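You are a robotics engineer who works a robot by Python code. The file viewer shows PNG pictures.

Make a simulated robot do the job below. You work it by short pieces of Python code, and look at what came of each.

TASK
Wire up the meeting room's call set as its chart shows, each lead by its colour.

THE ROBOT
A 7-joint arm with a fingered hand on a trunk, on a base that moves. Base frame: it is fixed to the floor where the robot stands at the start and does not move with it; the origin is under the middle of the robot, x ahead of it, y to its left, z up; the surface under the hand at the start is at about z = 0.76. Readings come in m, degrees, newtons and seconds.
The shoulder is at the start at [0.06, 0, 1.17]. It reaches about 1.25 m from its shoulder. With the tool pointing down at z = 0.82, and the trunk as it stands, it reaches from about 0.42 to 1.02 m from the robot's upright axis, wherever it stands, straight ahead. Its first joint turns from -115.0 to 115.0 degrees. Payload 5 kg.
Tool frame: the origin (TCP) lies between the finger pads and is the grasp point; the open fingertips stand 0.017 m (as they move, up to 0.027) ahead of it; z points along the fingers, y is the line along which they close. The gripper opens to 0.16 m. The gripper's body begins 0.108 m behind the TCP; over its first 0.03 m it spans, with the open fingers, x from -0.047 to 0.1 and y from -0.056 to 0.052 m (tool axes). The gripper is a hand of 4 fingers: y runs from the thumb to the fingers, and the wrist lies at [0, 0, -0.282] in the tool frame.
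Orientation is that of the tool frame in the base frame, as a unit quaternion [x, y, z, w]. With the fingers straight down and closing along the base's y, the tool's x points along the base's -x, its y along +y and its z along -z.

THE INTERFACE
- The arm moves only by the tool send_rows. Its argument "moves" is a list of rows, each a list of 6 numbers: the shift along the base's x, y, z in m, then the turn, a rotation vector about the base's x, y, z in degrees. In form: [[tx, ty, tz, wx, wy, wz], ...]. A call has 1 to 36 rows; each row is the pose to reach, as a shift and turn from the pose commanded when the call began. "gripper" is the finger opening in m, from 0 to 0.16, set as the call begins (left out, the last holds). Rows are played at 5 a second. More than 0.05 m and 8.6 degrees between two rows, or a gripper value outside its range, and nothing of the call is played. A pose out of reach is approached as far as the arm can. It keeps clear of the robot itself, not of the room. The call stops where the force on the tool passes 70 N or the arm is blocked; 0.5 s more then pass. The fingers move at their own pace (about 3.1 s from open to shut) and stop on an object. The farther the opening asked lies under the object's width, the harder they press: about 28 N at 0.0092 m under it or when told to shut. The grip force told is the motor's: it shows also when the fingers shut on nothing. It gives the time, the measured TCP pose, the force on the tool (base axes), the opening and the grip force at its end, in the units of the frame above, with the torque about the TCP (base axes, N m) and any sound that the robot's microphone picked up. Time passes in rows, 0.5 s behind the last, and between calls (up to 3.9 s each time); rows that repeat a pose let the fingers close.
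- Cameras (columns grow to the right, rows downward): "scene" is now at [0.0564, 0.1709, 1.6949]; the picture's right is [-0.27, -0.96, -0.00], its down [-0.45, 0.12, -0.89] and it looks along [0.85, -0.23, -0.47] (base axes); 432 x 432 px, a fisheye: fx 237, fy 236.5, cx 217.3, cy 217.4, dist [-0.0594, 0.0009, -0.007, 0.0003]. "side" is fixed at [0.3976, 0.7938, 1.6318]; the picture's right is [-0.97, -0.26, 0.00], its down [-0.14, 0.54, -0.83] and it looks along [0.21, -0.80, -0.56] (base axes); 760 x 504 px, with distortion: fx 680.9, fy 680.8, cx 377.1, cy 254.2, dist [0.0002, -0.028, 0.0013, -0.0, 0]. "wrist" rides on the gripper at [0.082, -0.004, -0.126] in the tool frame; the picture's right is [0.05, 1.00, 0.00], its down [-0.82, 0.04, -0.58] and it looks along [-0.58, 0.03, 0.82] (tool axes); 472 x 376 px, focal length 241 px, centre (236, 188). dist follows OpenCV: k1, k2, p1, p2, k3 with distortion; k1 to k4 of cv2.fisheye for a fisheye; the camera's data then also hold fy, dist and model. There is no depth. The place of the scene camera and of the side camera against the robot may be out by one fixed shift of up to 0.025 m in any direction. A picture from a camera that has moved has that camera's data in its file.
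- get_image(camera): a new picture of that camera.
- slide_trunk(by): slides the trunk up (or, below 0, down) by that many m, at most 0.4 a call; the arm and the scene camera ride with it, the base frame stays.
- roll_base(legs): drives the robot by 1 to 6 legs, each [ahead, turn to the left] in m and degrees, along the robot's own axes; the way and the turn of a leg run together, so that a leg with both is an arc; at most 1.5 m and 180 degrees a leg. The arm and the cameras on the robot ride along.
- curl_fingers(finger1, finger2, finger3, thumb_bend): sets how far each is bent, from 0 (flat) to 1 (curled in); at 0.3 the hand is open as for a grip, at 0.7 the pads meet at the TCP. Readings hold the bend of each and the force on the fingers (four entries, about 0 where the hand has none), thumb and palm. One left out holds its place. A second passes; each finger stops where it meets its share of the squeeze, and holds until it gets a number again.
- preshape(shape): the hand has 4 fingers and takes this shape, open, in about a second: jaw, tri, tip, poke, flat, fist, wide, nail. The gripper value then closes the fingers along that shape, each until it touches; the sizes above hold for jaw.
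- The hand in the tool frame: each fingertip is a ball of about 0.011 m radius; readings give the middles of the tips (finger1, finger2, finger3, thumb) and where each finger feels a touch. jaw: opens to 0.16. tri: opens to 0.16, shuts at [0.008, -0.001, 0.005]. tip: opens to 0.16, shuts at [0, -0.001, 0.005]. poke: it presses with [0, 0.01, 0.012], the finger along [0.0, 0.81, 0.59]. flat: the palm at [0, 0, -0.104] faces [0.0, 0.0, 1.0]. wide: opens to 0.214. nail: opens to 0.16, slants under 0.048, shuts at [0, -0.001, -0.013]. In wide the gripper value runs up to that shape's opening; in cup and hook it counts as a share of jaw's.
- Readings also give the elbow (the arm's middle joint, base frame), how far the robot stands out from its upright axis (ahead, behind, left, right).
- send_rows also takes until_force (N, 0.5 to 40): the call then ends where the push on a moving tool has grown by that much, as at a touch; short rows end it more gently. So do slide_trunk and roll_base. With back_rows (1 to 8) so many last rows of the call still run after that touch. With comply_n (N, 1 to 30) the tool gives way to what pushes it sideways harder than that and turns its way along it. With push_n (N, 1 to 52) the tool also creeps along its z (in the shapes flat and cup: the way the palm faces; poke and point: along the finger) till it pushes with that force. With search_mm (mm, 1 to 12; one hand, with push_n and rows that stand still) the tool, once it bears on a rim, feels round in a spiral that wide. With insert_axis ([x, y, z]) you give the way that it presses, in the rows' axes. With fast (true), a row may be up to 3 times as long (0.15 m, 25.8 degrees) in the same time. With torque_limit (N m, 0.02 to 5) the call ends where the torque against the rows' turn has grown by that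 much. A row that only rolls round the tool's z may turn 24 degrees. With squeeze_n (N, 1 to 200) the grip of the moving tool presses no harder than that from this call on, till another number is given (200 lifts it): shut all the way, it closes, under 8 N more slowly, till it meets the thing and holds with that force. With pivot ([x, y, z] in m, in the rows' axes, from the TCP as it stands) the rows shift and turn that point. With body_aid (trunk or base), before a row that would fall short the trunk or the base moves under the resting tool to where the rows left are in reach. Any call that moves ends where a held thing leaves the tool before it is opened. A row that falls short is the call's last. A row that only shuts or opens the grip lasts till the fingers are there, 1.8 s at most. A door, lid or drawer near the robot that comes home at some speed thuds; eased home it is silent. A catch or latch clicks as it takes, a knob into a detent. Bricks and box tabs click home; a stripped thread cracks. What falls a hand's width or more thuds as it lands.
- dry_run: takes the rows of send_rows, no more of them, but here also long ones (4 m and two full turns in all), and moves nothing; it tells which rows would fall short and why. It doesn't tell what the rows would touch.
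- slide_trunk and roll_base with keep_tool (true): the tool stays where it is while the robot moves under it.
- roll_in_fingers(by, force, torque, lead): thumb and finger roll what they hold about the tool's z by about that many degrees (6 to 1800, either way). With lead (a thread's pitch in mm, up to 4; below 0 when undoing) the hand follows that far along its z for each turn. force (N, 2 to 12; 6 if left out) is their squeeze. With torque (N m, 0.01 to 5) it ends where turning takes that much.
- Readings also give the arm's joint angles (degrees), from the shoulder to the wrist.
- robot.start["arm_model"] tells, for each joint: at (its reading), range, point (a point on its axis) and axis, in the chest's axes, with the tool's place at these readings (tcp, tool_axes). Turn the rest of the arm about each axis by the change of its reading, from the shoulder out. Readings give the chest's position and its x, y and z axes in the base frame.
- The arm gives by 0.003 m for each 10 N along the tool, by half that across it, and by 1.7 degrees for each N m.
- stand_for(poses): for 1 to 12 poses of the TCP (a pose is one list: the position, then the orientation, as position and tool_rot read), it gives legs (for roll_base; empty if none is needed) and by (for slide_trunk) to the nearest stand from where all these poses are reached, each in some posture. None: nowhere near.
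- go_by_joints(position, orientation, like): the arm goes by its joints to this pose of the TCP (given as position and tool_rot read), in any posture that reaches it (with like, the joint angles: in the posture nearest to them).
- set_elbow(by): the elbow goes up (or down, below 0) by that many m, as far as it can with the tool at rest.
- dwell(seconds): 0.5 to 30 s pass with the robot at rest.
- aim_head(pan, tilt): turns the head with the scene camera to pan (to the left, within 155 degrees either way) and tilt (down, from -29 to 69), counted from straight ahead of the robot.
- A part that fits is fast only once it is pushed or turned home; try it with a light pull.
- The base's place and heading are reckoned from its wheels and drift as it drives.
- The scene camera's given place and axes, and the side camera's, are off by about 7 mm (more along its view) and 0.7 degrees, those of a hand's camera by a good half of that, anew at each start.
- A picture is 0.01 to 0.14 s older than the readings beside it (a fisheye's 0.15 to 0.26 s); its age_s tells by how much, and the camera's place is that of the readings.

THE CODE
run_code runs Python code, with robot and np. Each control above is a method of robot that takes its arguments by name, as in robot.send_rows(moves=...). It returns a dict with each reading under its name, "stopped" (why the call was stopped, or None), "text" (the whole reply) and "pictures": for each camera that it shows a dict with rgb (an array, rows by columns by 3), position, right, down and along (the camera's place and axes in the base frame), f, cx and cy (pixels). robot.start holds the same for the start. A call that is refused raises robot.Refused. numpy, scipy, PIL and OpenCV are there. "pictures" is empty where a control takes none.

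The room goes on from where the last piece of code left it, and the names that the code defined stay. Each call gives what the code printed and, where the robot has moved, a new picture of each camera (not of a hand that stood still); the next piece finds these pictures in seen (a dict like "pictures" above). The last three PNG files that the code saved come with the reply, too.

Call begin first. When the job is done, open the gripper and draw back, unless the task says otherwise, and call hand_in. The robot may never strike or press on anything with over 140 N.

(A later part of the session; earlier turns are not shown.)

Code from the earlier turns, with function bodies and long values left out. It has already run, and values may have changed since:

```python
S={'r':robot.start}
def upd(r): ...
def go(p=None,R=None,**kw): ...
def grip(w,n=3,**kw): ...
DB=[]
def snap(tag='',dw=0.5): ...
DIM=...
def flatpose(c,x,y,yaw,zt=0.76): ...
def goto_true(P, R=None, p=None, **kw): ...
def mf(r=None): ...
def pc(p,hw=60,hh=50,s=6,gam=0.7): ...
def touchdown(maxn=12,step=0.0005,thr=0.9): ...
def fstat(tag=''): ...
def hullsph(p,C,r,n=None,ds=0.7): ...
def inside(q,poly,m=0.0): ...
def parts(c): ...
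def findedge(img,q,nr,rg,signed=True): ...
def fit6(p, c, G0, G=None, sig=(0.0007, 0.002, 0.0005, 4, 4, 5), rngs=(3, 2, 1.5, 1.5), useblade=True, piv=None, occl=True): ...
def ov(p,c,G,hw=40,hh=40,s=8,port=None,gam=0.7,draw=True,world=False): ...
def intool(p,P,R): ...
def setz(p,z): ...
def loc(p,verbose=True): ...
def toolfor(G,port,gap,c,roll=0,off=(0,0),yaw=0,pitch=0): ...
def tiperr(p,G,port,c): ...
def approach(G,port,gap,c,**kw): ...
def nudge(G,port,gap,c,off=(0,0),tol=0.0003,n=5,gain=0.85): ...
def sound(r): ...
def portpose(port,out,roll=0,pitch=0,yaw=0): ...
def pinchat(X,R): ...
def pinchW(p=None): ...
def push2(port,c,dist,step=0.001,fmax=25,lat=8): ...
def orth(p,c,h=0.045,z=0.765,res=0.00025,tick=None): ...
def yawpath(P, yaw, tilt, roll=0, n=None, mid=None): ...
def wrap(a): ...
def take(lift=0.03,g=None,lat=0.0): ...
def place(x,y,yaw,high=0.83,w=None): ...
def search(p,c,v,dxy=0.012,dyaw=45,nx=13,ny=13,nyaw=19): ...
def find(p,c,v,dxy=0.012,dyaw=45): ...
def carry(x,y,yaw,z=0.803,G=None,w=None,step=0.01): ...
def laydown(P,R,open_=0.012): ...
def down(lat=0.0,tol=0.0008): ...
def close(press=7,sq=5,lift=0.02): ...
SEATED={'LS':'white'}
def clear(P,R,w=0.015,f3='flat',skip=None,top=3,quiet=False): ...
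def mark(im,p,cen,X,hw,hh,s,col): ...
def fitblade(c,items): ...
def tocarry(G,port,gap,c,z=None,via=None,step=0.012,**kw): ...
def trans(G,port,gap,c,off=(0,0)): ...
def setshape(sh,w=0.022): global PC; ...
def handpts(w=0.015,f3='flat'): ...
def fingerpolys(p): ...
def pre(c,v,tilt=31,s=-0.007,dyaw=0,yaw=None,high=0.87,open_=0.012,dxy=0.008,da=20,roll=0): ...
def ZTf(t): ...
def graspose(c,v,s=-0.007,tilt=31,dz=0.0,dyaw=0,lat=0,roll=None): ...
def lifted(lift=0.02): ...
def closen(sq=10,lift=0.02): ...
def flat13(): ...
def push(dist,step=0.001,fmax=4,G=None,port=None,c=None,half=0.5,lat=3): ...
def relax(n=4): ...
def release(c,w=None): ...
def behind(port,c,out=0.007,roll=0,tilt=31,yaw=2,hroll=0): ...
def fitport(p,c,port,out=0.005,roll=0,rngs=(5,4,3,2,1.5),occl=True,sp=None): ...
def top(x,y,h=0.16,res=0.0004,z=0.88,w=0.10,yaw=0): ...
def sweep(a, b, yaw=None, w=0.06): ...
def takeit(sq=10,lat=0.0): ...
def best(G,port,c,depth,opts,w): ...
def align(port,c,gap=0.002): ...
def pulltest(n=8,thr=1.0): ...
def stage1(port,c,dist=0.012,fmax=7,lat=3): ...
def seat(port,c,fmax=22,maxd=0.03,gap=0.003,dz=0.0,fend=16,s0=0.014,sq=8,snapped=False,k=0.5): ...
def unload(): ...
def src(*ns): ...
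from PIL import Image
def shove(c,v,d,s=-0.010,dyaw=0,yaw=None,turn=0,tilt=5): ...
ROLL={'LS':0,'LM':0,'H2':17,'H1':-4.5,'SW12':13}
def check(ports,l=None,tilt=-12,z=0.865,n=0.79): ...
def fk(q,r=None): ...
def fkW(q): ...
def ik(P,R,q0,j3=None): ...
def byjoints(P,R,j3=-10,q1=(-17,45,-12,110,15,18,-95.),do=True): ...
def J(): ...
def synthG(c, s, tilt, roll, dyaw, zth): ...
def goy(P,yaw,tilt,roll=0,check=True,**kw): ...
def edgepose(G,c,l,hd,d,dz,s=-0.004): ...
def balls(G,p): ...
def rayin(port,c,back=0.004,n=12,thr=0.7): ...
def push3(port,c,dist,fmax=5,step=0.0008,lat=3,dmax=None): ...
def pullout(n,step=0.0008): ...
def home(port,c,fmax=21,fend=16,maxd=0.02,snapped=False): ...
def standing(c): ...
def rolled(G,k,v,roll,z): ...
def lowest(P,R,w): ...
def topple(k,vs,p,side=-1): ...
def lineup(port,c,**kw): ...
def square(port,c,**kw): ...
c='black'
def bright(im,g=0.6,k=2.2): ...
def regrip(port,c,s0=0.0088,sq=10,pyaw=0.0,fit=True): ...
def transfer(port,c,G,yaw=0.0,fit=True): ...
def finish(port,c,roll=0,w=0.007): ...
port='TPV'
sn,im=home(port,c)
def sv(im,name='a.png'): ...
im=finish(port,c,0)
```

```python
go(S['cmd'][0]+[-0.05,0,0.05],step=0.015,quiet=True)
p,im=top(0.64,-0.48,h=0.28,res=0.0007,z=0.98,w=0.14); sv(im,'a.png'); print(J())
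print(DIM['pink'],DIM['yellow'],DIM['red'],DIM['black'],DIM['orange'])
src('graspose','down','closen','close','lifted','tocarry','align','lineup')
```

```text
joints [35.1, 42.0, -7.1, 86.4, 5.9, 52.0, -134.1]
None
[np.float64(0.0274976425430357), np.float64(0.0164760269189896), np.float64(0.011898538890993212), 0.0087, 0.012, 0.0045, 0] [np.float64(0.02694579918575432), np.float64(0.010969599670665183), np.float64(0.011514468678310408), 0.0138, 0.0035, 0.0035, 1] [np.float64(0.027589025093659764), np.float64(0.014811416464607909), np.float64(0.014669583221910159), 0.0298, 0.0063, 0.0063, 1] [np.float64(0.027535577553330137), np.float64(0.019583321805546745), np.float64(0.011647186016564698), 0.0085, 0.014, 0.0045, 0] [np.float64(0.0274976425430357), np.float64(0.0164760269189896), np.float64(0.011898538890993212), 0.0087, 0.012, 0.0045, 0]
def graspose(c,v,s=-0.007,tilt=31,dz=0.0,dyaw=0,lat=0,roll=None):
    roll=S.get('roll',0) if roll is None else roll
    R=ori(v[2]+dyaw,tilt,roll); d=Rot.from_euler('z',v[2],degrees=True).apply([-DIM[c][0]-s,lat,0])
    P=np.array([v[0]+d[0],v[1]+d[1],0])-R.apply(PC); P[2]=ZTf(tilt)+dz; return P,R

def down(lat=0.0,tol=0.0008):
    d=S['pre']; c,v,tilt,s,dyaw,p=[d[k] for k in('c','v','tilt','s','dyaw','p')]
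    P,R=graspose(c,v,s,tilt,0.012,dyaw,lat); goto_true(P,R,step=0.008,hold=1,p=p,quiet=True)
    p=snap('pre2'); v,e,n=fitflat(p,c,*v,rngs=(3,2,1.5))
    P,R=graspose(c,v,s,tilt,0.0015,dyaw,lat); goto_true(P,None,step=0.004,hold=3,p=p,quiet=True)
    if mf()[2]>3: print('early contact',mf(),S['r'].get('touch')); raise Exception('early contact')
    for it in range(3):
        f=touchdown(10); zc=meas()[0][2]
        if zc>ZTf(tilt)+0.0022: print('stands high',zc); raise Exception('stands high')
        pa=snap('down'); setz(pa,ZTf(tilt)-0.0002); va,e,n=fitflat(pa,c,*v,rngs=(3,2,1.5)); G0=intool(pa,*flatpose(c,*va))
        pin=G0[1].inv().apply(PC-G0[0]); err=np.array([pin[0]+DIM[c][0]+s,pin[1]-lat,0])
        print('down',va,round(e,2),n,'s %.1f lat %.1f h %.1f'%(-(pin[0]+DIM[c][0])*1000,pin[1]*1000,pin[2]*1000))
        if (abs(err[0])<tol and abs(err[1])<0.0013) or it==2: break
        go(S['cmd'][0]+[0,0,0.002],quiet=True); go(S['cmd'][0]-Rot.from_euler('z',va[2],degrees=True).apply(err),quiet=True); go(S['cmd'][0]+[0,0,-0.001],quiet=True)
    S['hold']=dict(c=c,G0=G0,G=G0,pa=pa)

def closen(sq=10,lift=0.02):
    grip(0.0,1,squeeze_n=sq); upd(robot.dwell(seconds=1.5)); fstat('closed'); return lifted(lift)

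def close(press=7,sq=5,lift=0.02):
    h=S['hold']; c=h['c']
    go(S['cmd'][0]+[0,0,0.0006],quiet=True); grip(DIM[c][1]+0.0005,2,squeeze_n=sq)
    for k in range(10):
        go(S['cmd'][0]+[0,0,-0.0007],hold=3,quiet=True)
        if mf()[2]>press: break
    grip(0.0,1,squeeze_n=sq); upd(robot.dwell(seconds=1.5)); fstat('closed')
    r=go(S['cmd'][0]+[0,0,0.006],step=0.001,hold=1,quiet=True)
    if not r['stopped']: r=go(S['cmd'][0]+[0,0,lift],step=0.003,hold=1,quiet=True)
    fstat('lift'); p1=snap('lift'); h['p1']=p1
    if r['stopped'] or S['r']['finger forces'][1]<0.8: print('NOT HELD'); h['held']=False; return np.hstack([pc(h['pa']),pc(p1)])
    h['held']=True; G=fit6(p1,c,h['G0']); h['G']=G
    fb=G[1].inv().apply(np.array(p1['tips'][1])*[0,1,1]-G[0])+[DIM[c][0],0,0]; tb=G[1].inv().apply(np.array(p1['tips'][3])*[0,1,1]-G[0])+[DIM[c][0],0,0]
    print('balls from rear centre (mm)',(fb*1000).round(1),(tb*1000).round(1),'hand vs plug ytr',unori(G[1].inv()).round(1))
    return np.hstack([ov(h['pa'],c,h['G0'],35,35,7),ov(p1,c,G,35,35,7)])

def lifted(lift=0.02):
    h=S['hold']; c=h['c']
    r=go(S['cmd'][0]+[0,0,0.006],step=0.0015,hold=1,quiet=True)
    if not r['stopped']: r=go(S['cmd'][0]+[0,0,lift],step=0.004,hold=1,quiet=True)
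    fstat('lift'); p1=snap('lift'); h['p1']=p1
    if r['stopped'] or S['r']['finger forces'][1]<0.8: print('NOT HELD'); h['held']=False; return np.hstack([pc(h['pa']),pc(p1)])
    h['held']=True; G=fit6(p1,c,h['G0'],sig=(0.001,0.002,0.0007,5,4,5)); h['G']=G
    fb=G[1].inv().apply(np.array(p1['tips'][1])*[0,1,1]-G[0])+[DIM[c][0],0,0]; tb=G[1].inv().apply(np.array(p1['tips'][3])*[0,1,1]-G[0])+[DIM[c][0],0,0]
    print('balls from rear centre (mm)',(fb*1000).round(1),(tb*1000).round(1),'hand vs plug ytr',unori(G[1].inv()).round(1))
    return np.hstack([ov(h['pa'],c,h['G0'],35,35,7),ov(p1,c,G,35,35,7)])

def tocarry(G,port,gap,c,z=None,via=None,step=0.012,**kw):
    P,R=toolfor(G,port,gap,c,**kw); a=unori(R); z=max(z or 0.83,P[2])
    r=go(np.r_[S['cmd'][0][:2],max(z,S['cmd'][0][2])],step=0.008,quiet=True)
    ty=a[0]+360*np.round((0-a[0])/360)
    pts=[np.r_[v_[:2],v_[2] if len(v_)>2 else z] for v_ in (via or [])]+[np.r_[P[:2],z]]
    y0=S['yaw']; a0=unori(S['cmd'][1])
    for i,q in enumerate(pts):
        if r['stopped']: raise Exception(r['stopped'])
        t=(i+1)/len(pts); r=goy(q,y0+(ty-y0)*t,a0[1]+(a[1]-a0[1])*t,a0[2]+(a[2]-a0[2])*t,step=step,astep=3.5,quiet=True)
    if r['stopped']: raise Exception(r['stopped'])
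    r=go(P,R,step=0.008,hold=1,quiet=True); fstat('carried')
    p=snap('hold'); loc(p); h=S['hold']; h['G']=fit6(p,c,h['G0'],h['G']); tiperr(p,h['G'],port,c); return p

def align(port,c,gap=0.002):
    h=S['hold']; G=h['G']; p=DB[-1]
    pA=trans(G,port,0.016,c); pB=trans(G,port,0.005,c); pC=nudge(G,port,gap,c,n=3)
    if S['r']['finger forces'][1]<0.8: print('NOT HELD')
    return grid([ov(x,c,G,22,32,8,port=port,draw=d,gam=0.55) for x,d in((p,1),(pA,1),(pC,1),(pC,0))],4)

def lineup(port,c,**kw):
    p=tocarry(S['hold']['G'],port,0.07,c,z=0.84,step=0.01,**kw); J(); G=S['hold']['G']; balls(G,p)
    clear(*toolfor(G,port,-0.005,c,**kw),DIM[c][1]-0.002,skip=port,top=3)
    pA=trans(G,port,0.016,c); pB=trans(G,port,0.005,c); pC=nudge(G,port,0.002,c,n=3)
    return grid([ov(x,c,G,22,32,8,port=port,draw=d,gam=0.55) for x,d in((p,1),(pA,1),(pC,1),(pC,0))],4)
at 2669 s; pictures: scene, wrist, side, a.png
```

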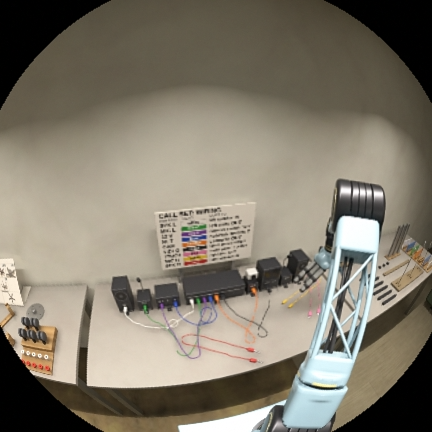

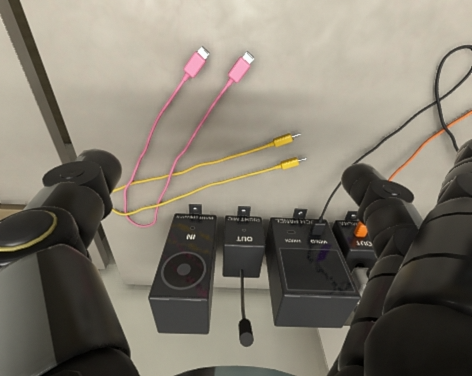

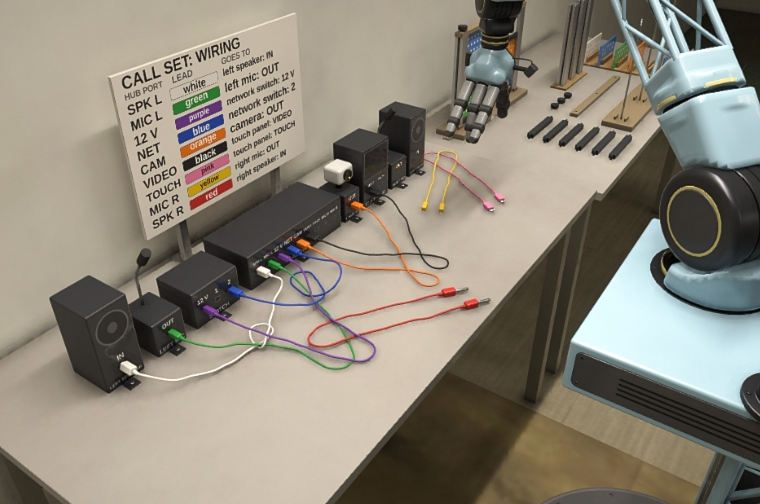

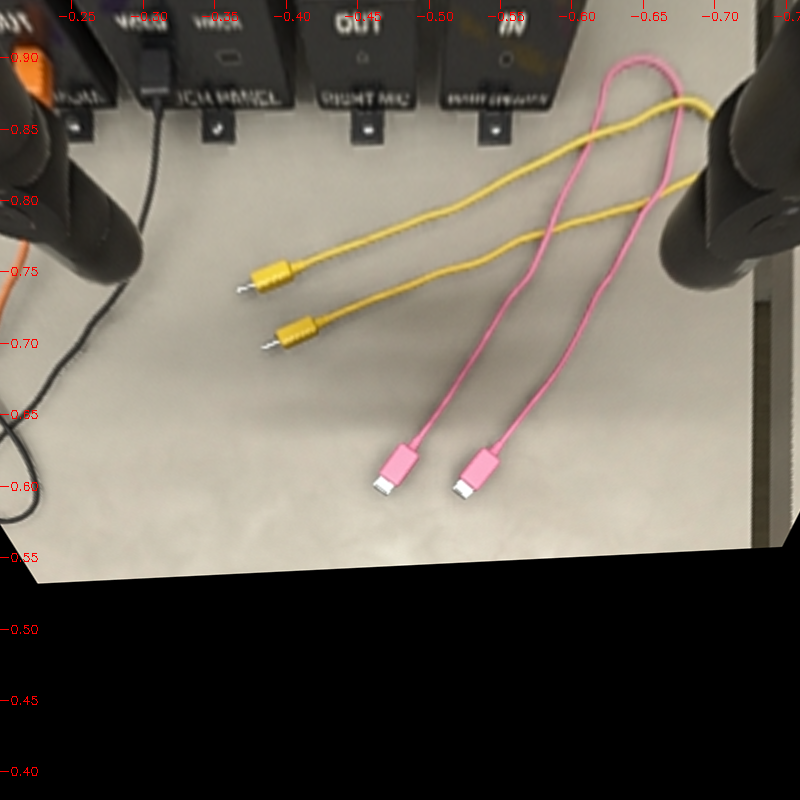

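```python
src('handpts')
Grel=S['hold']['G0']
sh=S['shape']; keep=dict(SEATED)
print('H7 relief grip, no H8'); best(Grel,'H7','pink',0.0087,[(0,0,0)],0.002)
SEATED['H8']='yellow'; print('H7 relief grip, H8 in'); best(Grel,'H7','pink',0.0087,[(0,0,0)],0.002); best(Grel,'H7','pink',0.0087,[(0,0,0)],0.007)
SEATED.clear(); SEATED.update(keep)
S['shape']='nail'
Gn=synthG('pink',-0.0025,12,3.2,4,0.005)
print('TPT nail'); best(Gn,'TPT','pink',0.005,[(0,0,0),(2,0,0),(4,0,0),(-2,0,0),(-4,0,0),(0,0,4),(3,0,4)],DIM['pink'][1]-0.002)
best(Gn,'TPT','pink',0.005,[(0,0,0),(3,0,0)],DIM['pink'][1]+0.007)
Gy=synthG('yellow',-0.0025,12,3.2,4,0.005)
print('RM nail'); best(Gy,'RM','yellow',0.008,[(0,0,0),(4.5,0,0),(0,0,15),(0,0,24)],DIM['yellow'][1]-0.002)
print('H8 nail, no H7'); best(Gy,'H8','yellow',0.008,[(0,0,0),(0,0,15),(0,0,24)],DIM['yellow'][1]-0.002)
SEATED['H7']='pink'; print('H8 nail, H7 in'); best(Gy,'H8','yellow',0.008,[(0,0,0),(0,0,15),(0,0,24)],DIM['yellow'][1]-0.002)
SEATED.clear(); SEATED.update(keep); S['shape']=sh
```

```text
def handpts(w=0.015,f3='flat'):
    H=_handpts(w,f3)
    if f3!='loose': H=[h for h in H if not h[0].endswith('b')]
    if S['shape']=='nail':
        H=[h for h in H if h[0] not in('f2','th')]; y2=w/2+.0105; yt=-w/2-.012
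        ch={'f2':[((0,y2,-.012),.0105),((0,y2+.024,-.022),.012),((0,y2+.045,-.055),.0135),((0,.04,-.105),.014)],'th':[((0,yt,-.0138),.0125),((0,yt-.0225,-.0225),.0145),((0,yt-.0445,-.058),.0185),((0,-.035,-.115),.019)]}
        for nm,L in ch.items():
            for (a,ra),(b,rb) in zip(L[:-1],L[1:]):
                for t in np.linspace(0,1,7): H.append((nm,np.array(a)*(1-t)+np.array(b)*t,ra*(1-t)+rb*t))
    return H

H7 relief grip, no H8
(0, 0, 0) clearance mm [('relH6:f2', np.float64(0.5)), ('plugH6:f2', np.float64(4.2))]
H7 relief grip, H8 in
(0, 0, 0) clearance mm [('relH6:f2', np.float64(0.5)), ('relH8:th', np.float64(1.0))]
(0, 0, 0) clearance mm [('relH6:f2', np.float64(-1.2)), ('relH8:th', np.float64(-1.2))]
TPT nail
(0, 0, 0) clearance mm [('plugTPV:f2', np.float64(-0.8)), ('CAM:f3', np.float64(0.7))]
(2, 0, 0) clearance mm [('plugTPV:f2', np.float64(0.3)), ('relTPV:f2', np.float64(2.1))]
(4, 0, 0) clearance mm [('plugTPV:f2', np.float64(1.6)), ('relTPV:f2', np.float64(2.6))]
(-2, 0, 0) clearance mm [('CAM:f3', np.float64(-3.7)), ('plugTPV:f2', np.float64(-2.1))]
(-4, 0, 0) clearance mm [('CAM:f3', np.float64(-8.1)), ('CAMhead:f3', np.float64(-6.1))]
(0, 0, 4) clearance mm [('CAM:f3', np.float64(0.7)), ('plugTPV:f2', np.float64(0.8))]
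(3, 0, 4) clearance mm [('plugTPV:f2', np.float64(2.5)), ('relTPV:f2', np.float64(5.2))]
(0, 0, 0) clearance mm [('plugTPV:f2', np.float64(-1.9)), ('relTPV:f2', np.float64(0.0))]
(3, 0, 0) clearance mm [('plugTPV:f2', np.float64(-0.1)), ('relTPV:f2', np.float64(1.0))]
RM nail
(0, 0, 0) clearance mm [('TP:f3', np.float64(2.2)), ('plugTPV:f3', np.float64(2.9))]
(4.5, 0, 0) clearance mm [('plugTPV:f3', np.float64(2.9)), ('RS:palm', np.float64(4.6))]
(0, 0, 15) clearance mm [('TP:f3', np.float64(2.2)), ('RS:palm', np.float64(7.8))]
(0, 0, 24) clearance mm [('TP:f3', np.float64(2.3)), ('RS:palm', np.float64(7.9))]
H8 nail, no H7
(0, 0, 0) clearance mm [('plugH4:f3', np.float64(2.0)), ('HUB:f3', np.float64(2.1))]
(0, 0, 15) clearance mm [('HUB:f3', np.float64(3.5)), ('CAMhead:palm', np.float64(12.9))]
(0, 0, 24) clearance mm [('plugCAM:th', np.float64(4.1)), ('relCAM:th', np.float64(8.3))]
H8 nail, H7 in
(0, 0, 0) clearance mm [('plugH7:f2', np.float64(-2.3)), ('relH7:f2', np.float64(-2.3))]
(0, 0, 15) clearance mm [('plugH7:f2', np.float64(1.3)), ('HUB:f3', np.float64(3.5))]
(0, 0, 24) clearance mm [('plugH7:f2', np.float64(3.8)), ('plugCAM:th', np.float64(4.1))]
at 2669 s; pictures: none, as the robot has not moved
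```

```python
p=DB[-1]
vB,e,n=find(p,'pink',(0.606,-0.474,148)); print(vB,e,n)
vA,e,n=find(p,'pink',(0.603,-0.528,140)); print(vA,e,n)
vY1,e,n=find(p,'yellow',(0.741,-0.379,112)); print(vY1,e,n)
vY2,e,n=find(p,'yellow',(0.702,-0.397,115)); print(vY2,e,n)
im=pre('pink',vB,5,-0.012,-180,yaw=-32,open_=0.011); sv(im); J()
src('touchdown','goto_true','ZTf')
```

```text
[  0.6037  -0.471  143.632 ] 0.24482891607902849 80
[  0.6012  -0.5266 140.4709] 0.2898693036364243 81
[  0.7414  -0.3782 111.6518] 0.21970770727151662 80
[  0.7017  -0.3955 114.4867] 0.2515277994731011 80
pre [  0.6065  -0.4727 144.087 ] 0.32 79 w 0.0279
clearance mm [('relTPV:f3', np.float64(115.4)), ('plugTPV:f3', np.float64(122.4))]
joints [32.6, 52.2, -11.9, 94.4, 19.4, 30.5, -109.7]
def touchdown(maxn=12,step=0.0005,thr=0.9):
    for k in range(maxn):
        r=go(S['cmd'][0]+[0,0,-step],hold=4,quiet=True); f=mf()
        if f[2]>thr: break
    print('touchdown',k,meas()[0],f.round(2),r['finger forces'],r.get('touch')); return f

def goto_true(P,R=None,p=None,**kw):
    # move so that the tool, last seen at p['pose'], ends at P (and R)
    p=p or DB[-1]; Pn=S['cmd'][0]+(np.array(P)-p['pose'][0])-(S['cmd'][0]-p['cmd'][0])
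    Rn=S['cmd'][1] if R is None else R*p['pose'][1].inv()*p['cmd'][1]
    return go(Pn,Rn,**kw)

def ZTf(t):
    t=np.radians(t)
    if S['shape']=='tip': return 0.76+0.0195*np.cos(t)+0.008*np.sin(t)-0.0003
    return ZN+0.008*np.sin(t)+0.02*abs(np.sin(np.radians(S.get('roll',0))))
at 2673 s; pictures: scene, wrist, side, a.png
```

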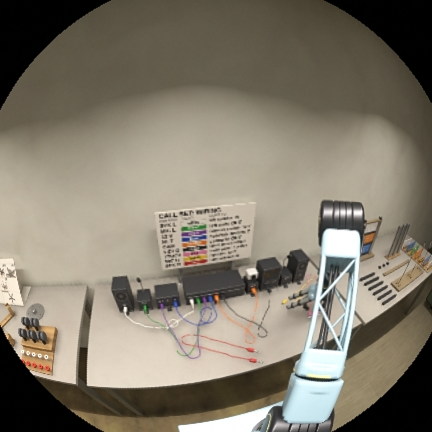

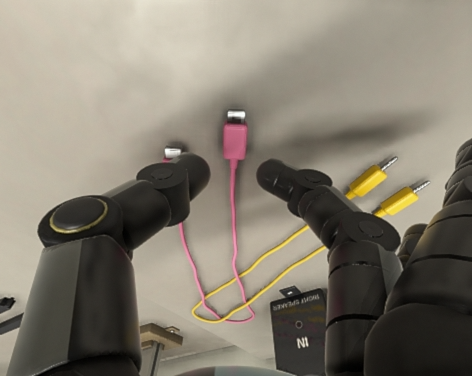

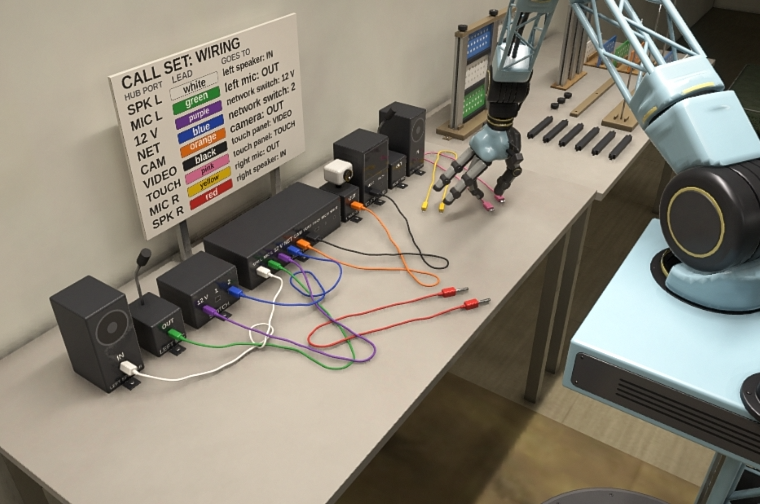

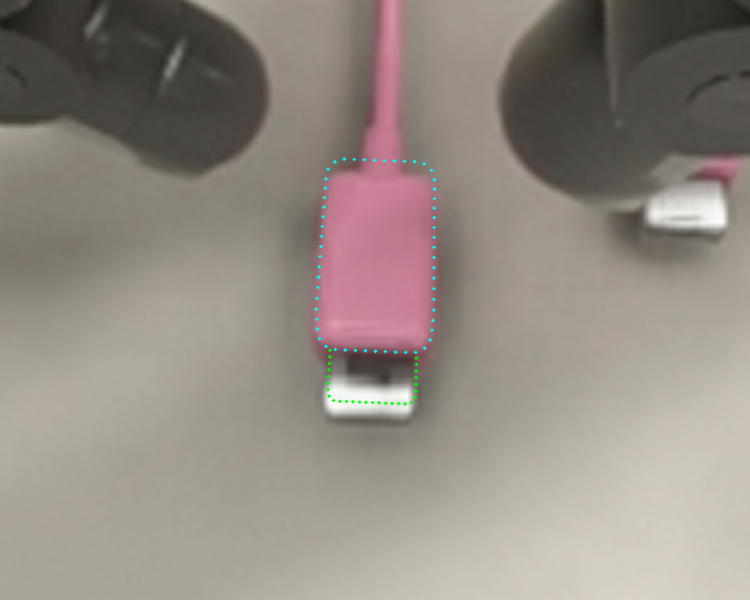

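```python
def drag(path,sq=4):
    d=S['pre']; c,v,tilt,s,dyaw,p=[d[k] for k in('c','v','tilt','s','dyaw','p')]
    P,R=graspose(c,v,s,tilt,0.003,dyaw); goto_true(P,R,step=0.008,hold=3,p=p,quiet=True)
    if mf()[2]>3: raise Exception('early contact')
    touchdown(10,0.0007); go(S['cmd'][0]+[0,0,0.0008],quiet=True); grip(DIM[c][1]+0.001,2,squeeze_n=sq); grip(0.0,1,squeeze_n=sq); upd(robot.dwell(seconds=1.5)); fstat('pinch')
    P0,R0=graspose(c,v,s,tilt,0,dyaw); C0=S['cmd']; ims=[]; y0=S['yaw']
    for q in path:
        P1,R1=graspose(c,q,s,tilt,0,dyaw)
        r=go(C0[0]+P1-P0,R1*R0.inv()*C0[1],step=0.005,astep=3,hold=1,quiet=True); S['yaw']=y0+q[2]-v[2]
        print(q,mf().round(1),r['finger forces'],r['stopped']); 
        if r['stopped'] or r['finger forces'][1]<0.5: break
    pa=snap('dragged')
    grip(DIM[c][1]+0.011,2); go(S['cmd'][0]+[0,0,0.04],step=0.01,hold=1,quiet=True)
    p=snap('shoved'); v2,e,n=find(p,c,q,0.015,40); print('now',v2,round(e,2),n)
    return v2,np.hstack([pc(pa,75,60,5),ov(p,c,flatpose(c,*v2),75,60,5,world=True)])
S['pre']['v']=np.array([0.6042,-0.4711,144.0]); S['pre']['s']=-0.010
vB,im=drag([(0.565,-0.442,144),(0.535,-0.405,120),(0.525,-0.36,92),(0.535,-0.32,65),(0.555,-0.295,45)]); sv(im)
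```

```text
touchdown 7 [ 0.6164 -0.4807  0.7796] [0.47 0.11 3.35] [0.0, 1.5, 0.0, 0.0, 1.6, 0.0] [None, [0.0052, 0.023, 0.0182], None, [0.0087, -0.0307, 0.0191]]
pinch bend [0.18, 0.67, 0.18, 0.67] ff [0.0, 3.4, 0.0, 0.0, 3.5, 0.0] tips [0.0007, 0.0172, 0.0055] [0.0003, -0.0188, 0.0041] touch [None, [-0.0001, 0.0082, 0.0069], None, [0.0, -0.0082, 0.0068]] F [-0.  -0.1  1.2]
(0.565, -0.442, 144) [ 1.1  0.3 -0.1] [0.0, 3.3, 0.0, 0.1, 3.2, 0.0] None
(0.535, -0.405, 120) [ 0.1 -0.6  1. ] [0.0, 3.3, 0.1, 0.0, 3.0, 0.1] None
(0.525, -0.36, 92) [0.1 0.6 1.2] [0.1, 3.1, 0.0, 0.0, 3.1, 0.0] None
(0.535, -0.32, 65) [-0.3 -0.1  0.4] [0.0, 3.2, 0.2, 0.1, 3.0, 0.0] None
(0.555, -0.295, 45) [ 0.4 -1.2  2.1] [0.1, 3.3, 0.0, 0.0, 3.3, 0.1] None
now [ 0.5389 -0.2925 99.8251] 0.24 80
at 2703 s; pictures: scene, wrist, side, a.png
```

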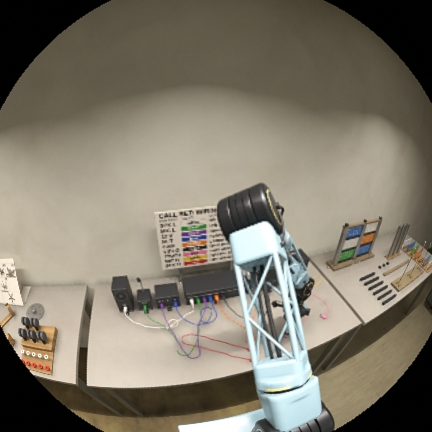

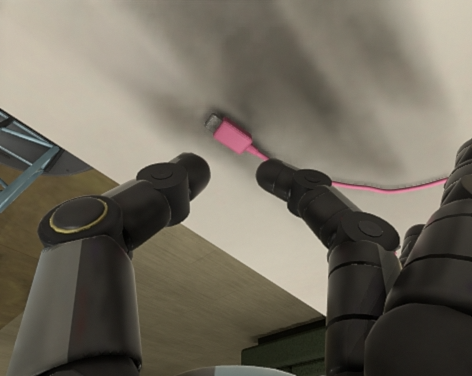

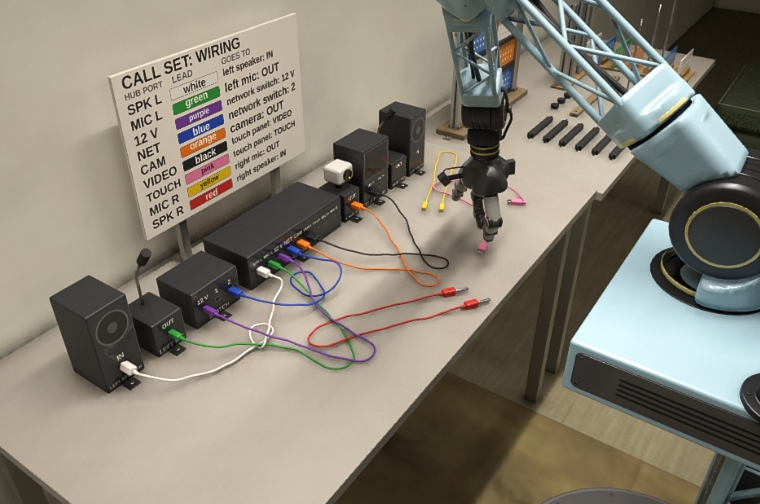

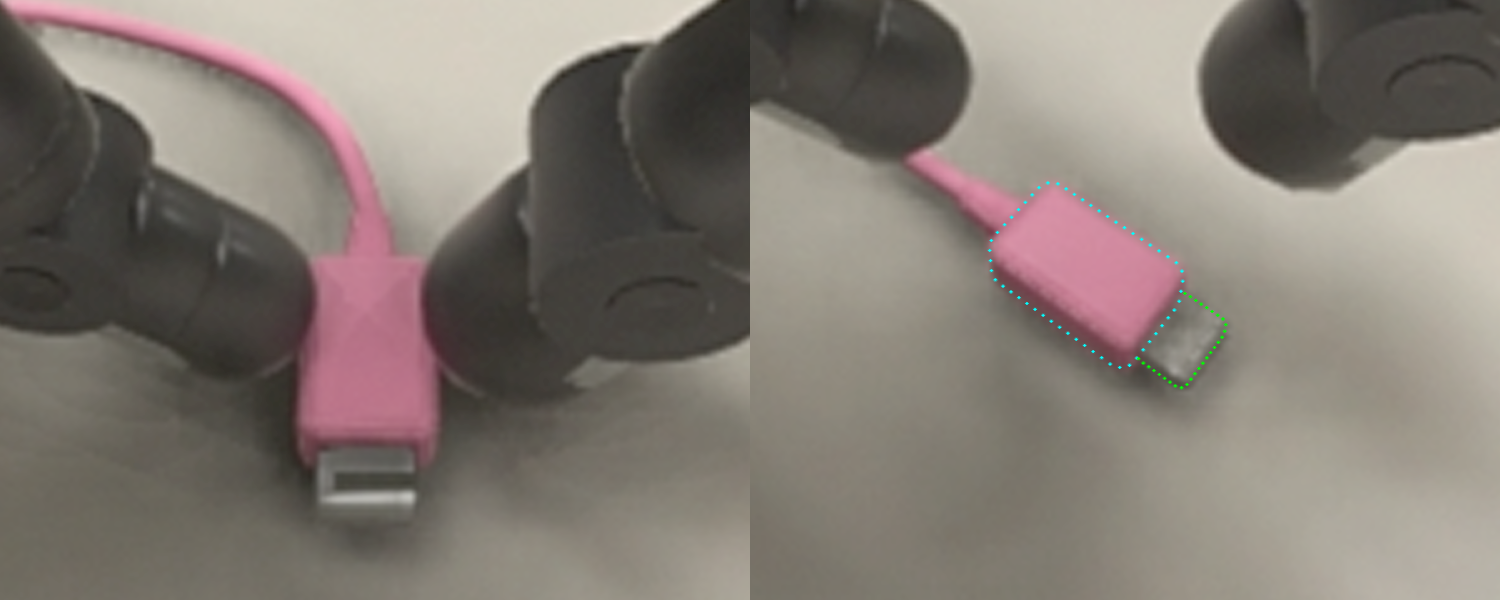

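```python
p,im=top(0.60,-0.48,h=0.28,res=0.0007,z=1.0,w=0.14); sv(im,'a.png'); J()
```

```text
joints [31.6, 38.3, -14.6, 91.8, 11.1, 51.4, -140.1]
at 2709 s; pictures: scene, wrist, side, a.png
```

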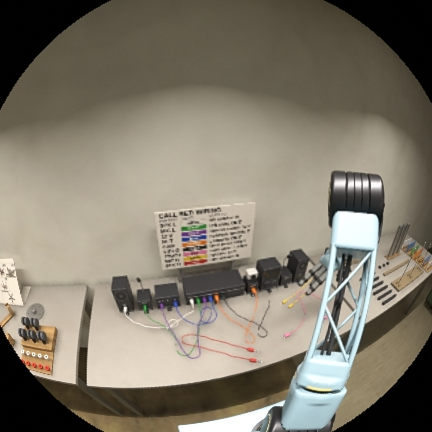

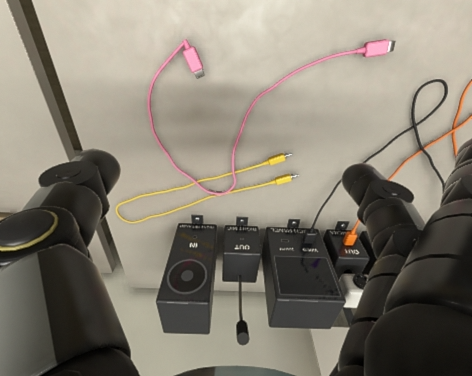

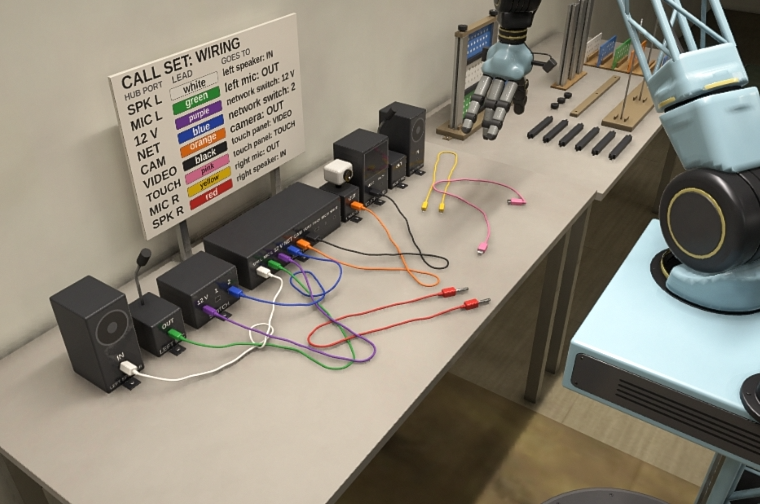

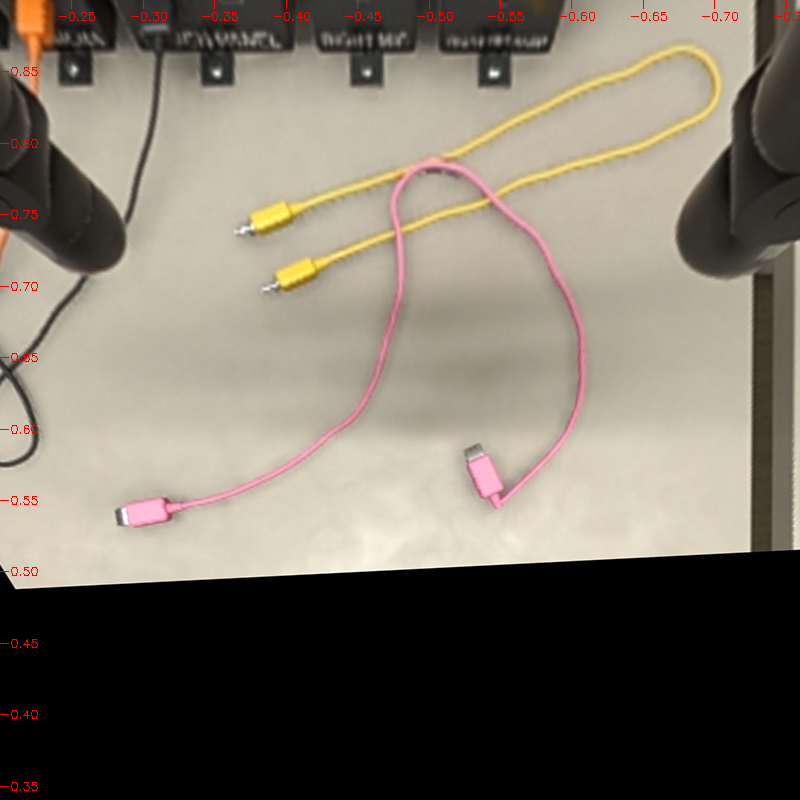

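```python
vA,e,n=find(p,'pink',(0.58,-0.533,22)); print(vA,e,n)
im=pre('pink',vA,5,-0.014,-180,yaw=-158,open_=0.011); sv(im); J()
```

```text
[ 0.5793 -0.5335 24.5108] 0.19090818999714895 81
pre [ 0.5747 -0.535  25.2106] 0.24 70 w 0.0274
clearance mm [('RS:cam', np.float64(195.1)), ('RM:cam', np.float64(204.7))]
joints [17.1, 64.6, -44.8, 87.5, 48.2, 50.6, -11.9]
at 2717 s; pictures: scene, wrist, side, a.png
```

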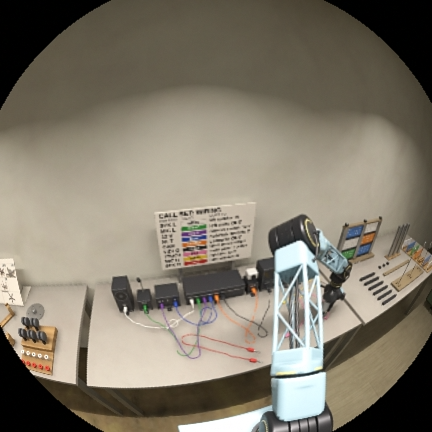

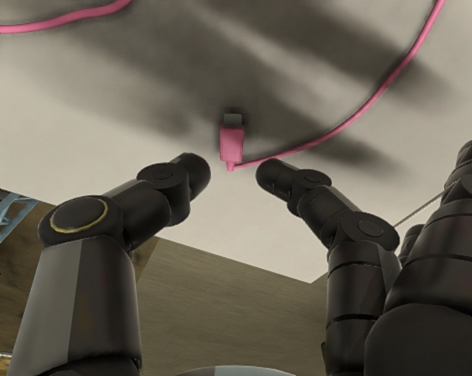

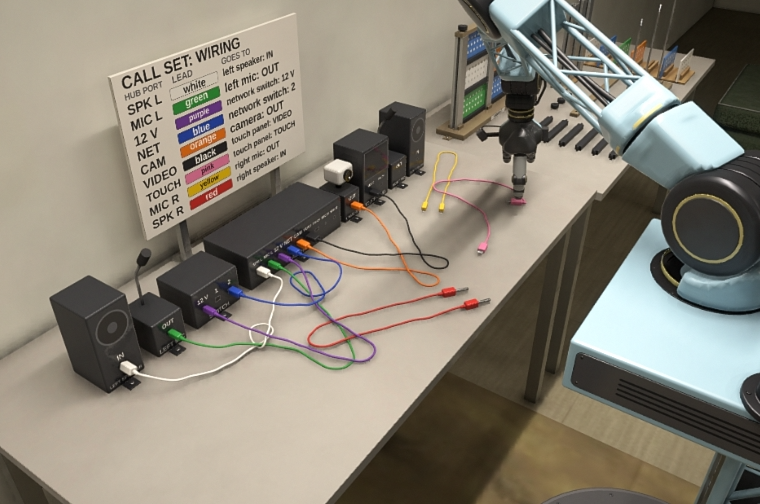

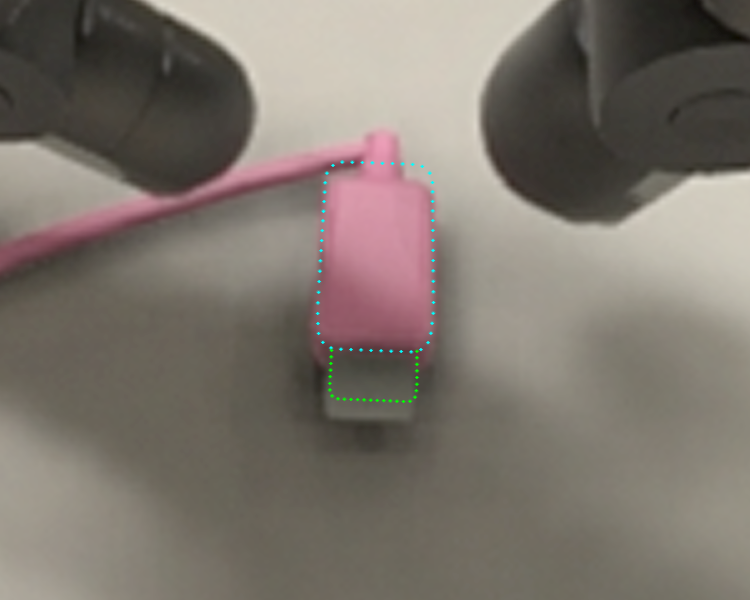

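```python
S['pre']['v']=np.array([0.5785,-0.5335,25.0]); S['pre']['s']=-0.014
vA,im=drag([(0.555,-0.515,80),(0.515,-0.50,135),(0.485,-0.45,120),(0.475,-0.385,95)]); sv(im)
```

```text
touchdown 6 [ 0.5688 -0.5387  0.779 ] [-0.3  -0.17  1.85] [0.0, 0.5, 0.0, 0.1, 1.4, 0.0] [None, [0.0057, 0.0237, 0.0185], None, [0.0088, -0.0285, 0.0185]]
pinch bend [0.18, 0.67, 0.18, 0.67] ff [0.1, 3.9, 0.0, 0.0, 3.6, 0.1] tips [0.0, 0.0175, 0.0057] [0.0002, -0.0185, 0.0039] touch [None, [0.0008, 0.0091, 0.0079], None, [-0.0005, -0.0078, 0.008]] F [0.3 0.1 0. ]
(0.555, -0.515, 80) [-0.7 -0.1  0.3] [0.1, 3.8, 0.0, 0.0, 4.0, 0.0] None
(0.515, -0.5, 135) [-0.9 -0.3  1.2] [0.0, 3.9, 0.0, 0.0, 3.9, 0.0] None
(0.485, -0.45, 120) [ 0.1 -0.7  1. ] [0.1, 4.1, 0.0, 0.0, 3.9, 0.0] None
(0.475, -0.385, 95) [0.4 0.  1.1] [0.1, 3.8, 0.1, 0.0, 3.4, 0.1] None
now [  0.4733  -0.3913 113.7799] 0.18 79
at 2750 s; pictures: scene, wrist, side, a.png
```

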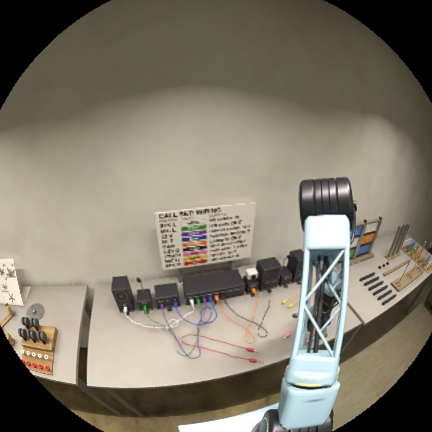

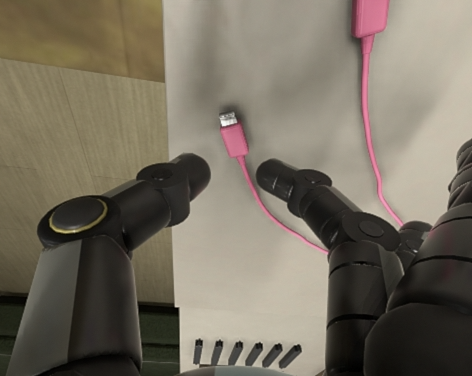

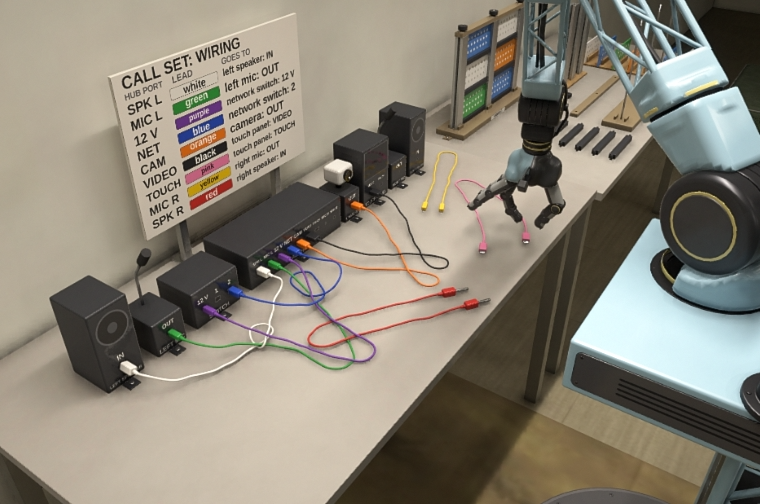

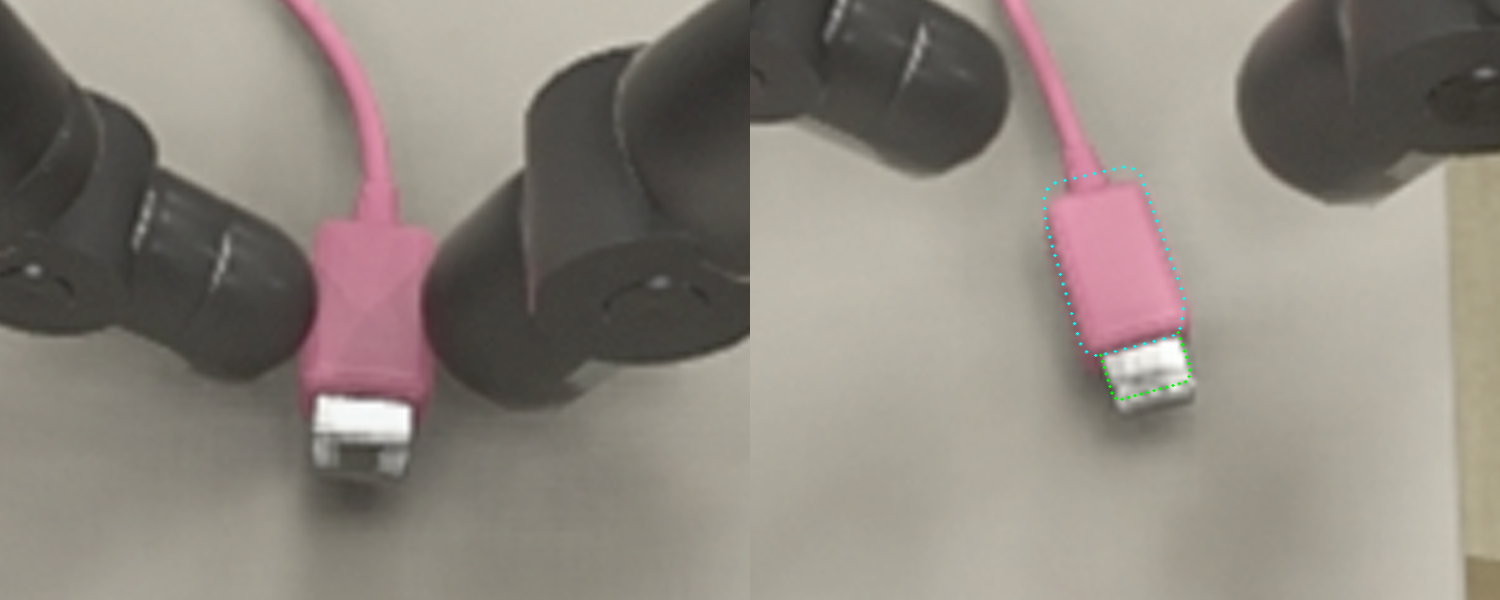

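```python
p,im=top(0.60,-0.45,h=0.26,res=0.0007,z=1.0,w=0.14); sv(im,'a.png'); J()
vY2,e,n=find(p,'yellow',(0.702,-0.397,115)); print(vY2,e,n)
im=pre('yellow',vY2,5,-0.012,-180,yaw=-65,open_=0.011); sv(im,'b.png'); J()
```

```text
joints [31.7, 36.0, -11.6, 95.5, 9.0, 49.1, -137.1]
[  0.7012  -0.3963 114.4806] 0.14654525820864428 80
pre [  0.7019  -0.3988 114.3494] 0.28 78 w 0.0242
clearance mm [('relTPV:f1', np.float64(4.4)), ('plugTPV:f1', np.float64(15.4))]
joints [15.5, 56.4, -23.7, 88.7, 28.3, 36.2, -76.0]
at 2758 s; pictures: scene, wrist, side, a.png, b.png
```

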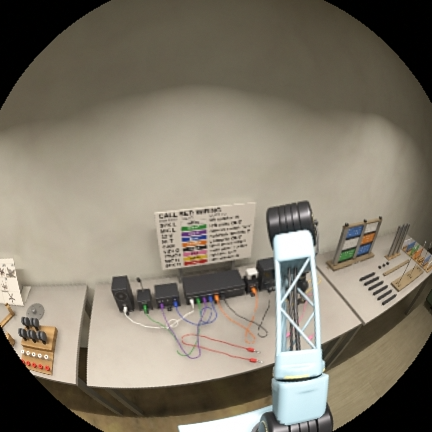

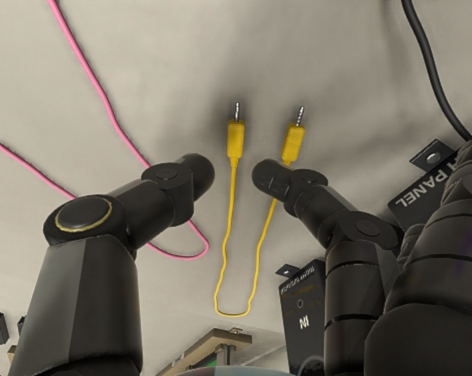

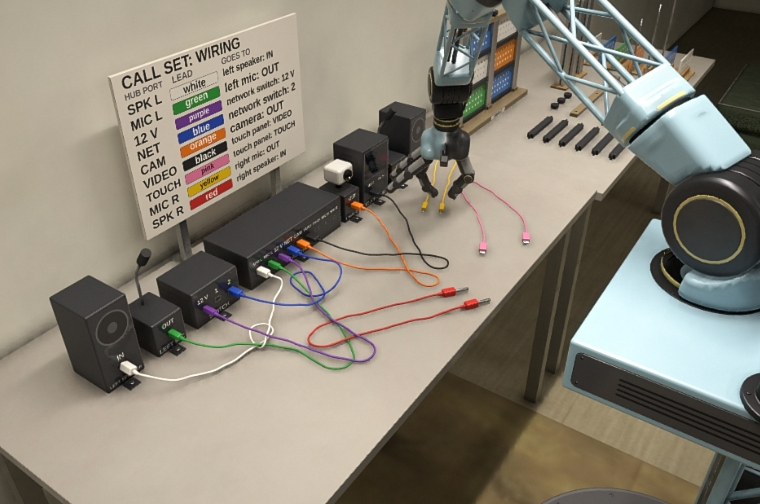

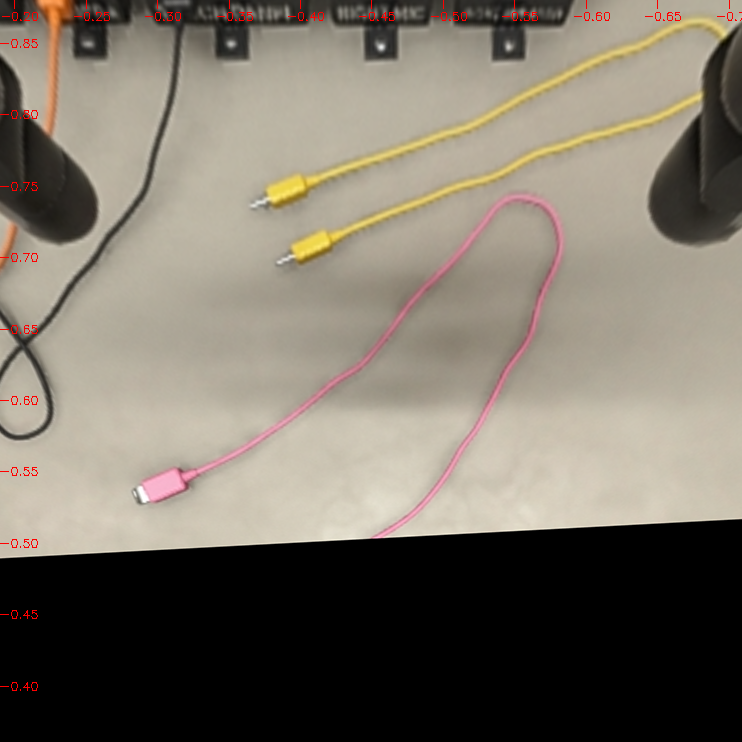

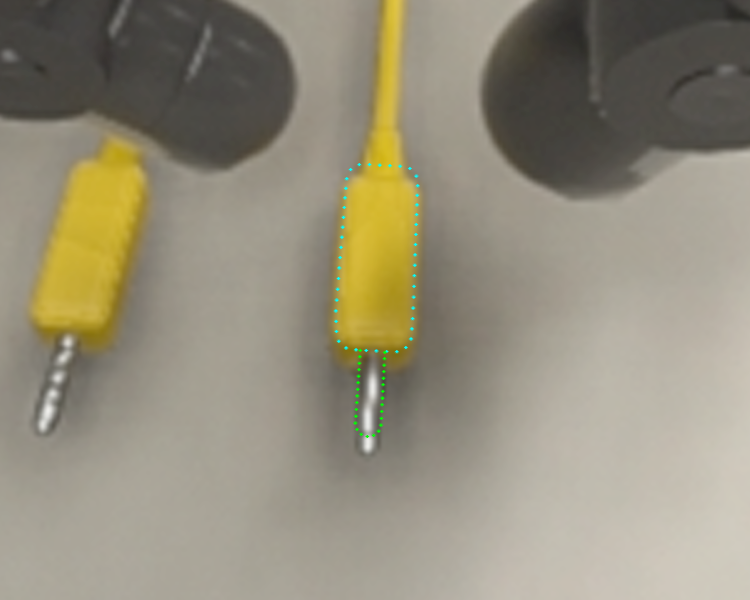

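```python
S['pre']['v']=np.array([0.701,-0.3968,114.4]); S['pre']['s']=-0.010
vY2,im=drag([(0.672,-0.392,116),(0.655,-0.355,112)],sq=3); sv(im)
```

```text
touchdown 0 [ 0.7086 -0.4115  0.7823] [0.65 0.09 2.04] [0.1, 0.0, 0.0, 0.0, 0.0, 0.0] None
pinch bend [0.14, 0.68, 0.15, 0.69] ff [0.1, 3.8, 0.0, 0.0, 3.5, 0.1] tips [-0.0007, 0.0134, 0.0074] [0.0004, -0.0154, 0.004] touch [None, [0.0002, 0.0062, 0.0109], None, [0.0005, -0.0064, 0.0111]] F [0.2 0.2 1.3]
(0.672, -0.392, 116) [ 0.2 -0.6  2.8] [0.0, 4.8, 0.0, 0.0, 3.7, 0.0] None
(0.655, -0.355, 112) [ 0.5 -0.6  1.9] [0.1, 3.3, 0.1, 0.1, 3.6, 0.0] None
now [  0.6572  -0.3565 113.6177] 0.24 79
at 2773 s; pictures: scene, wrist, side, a.png
```

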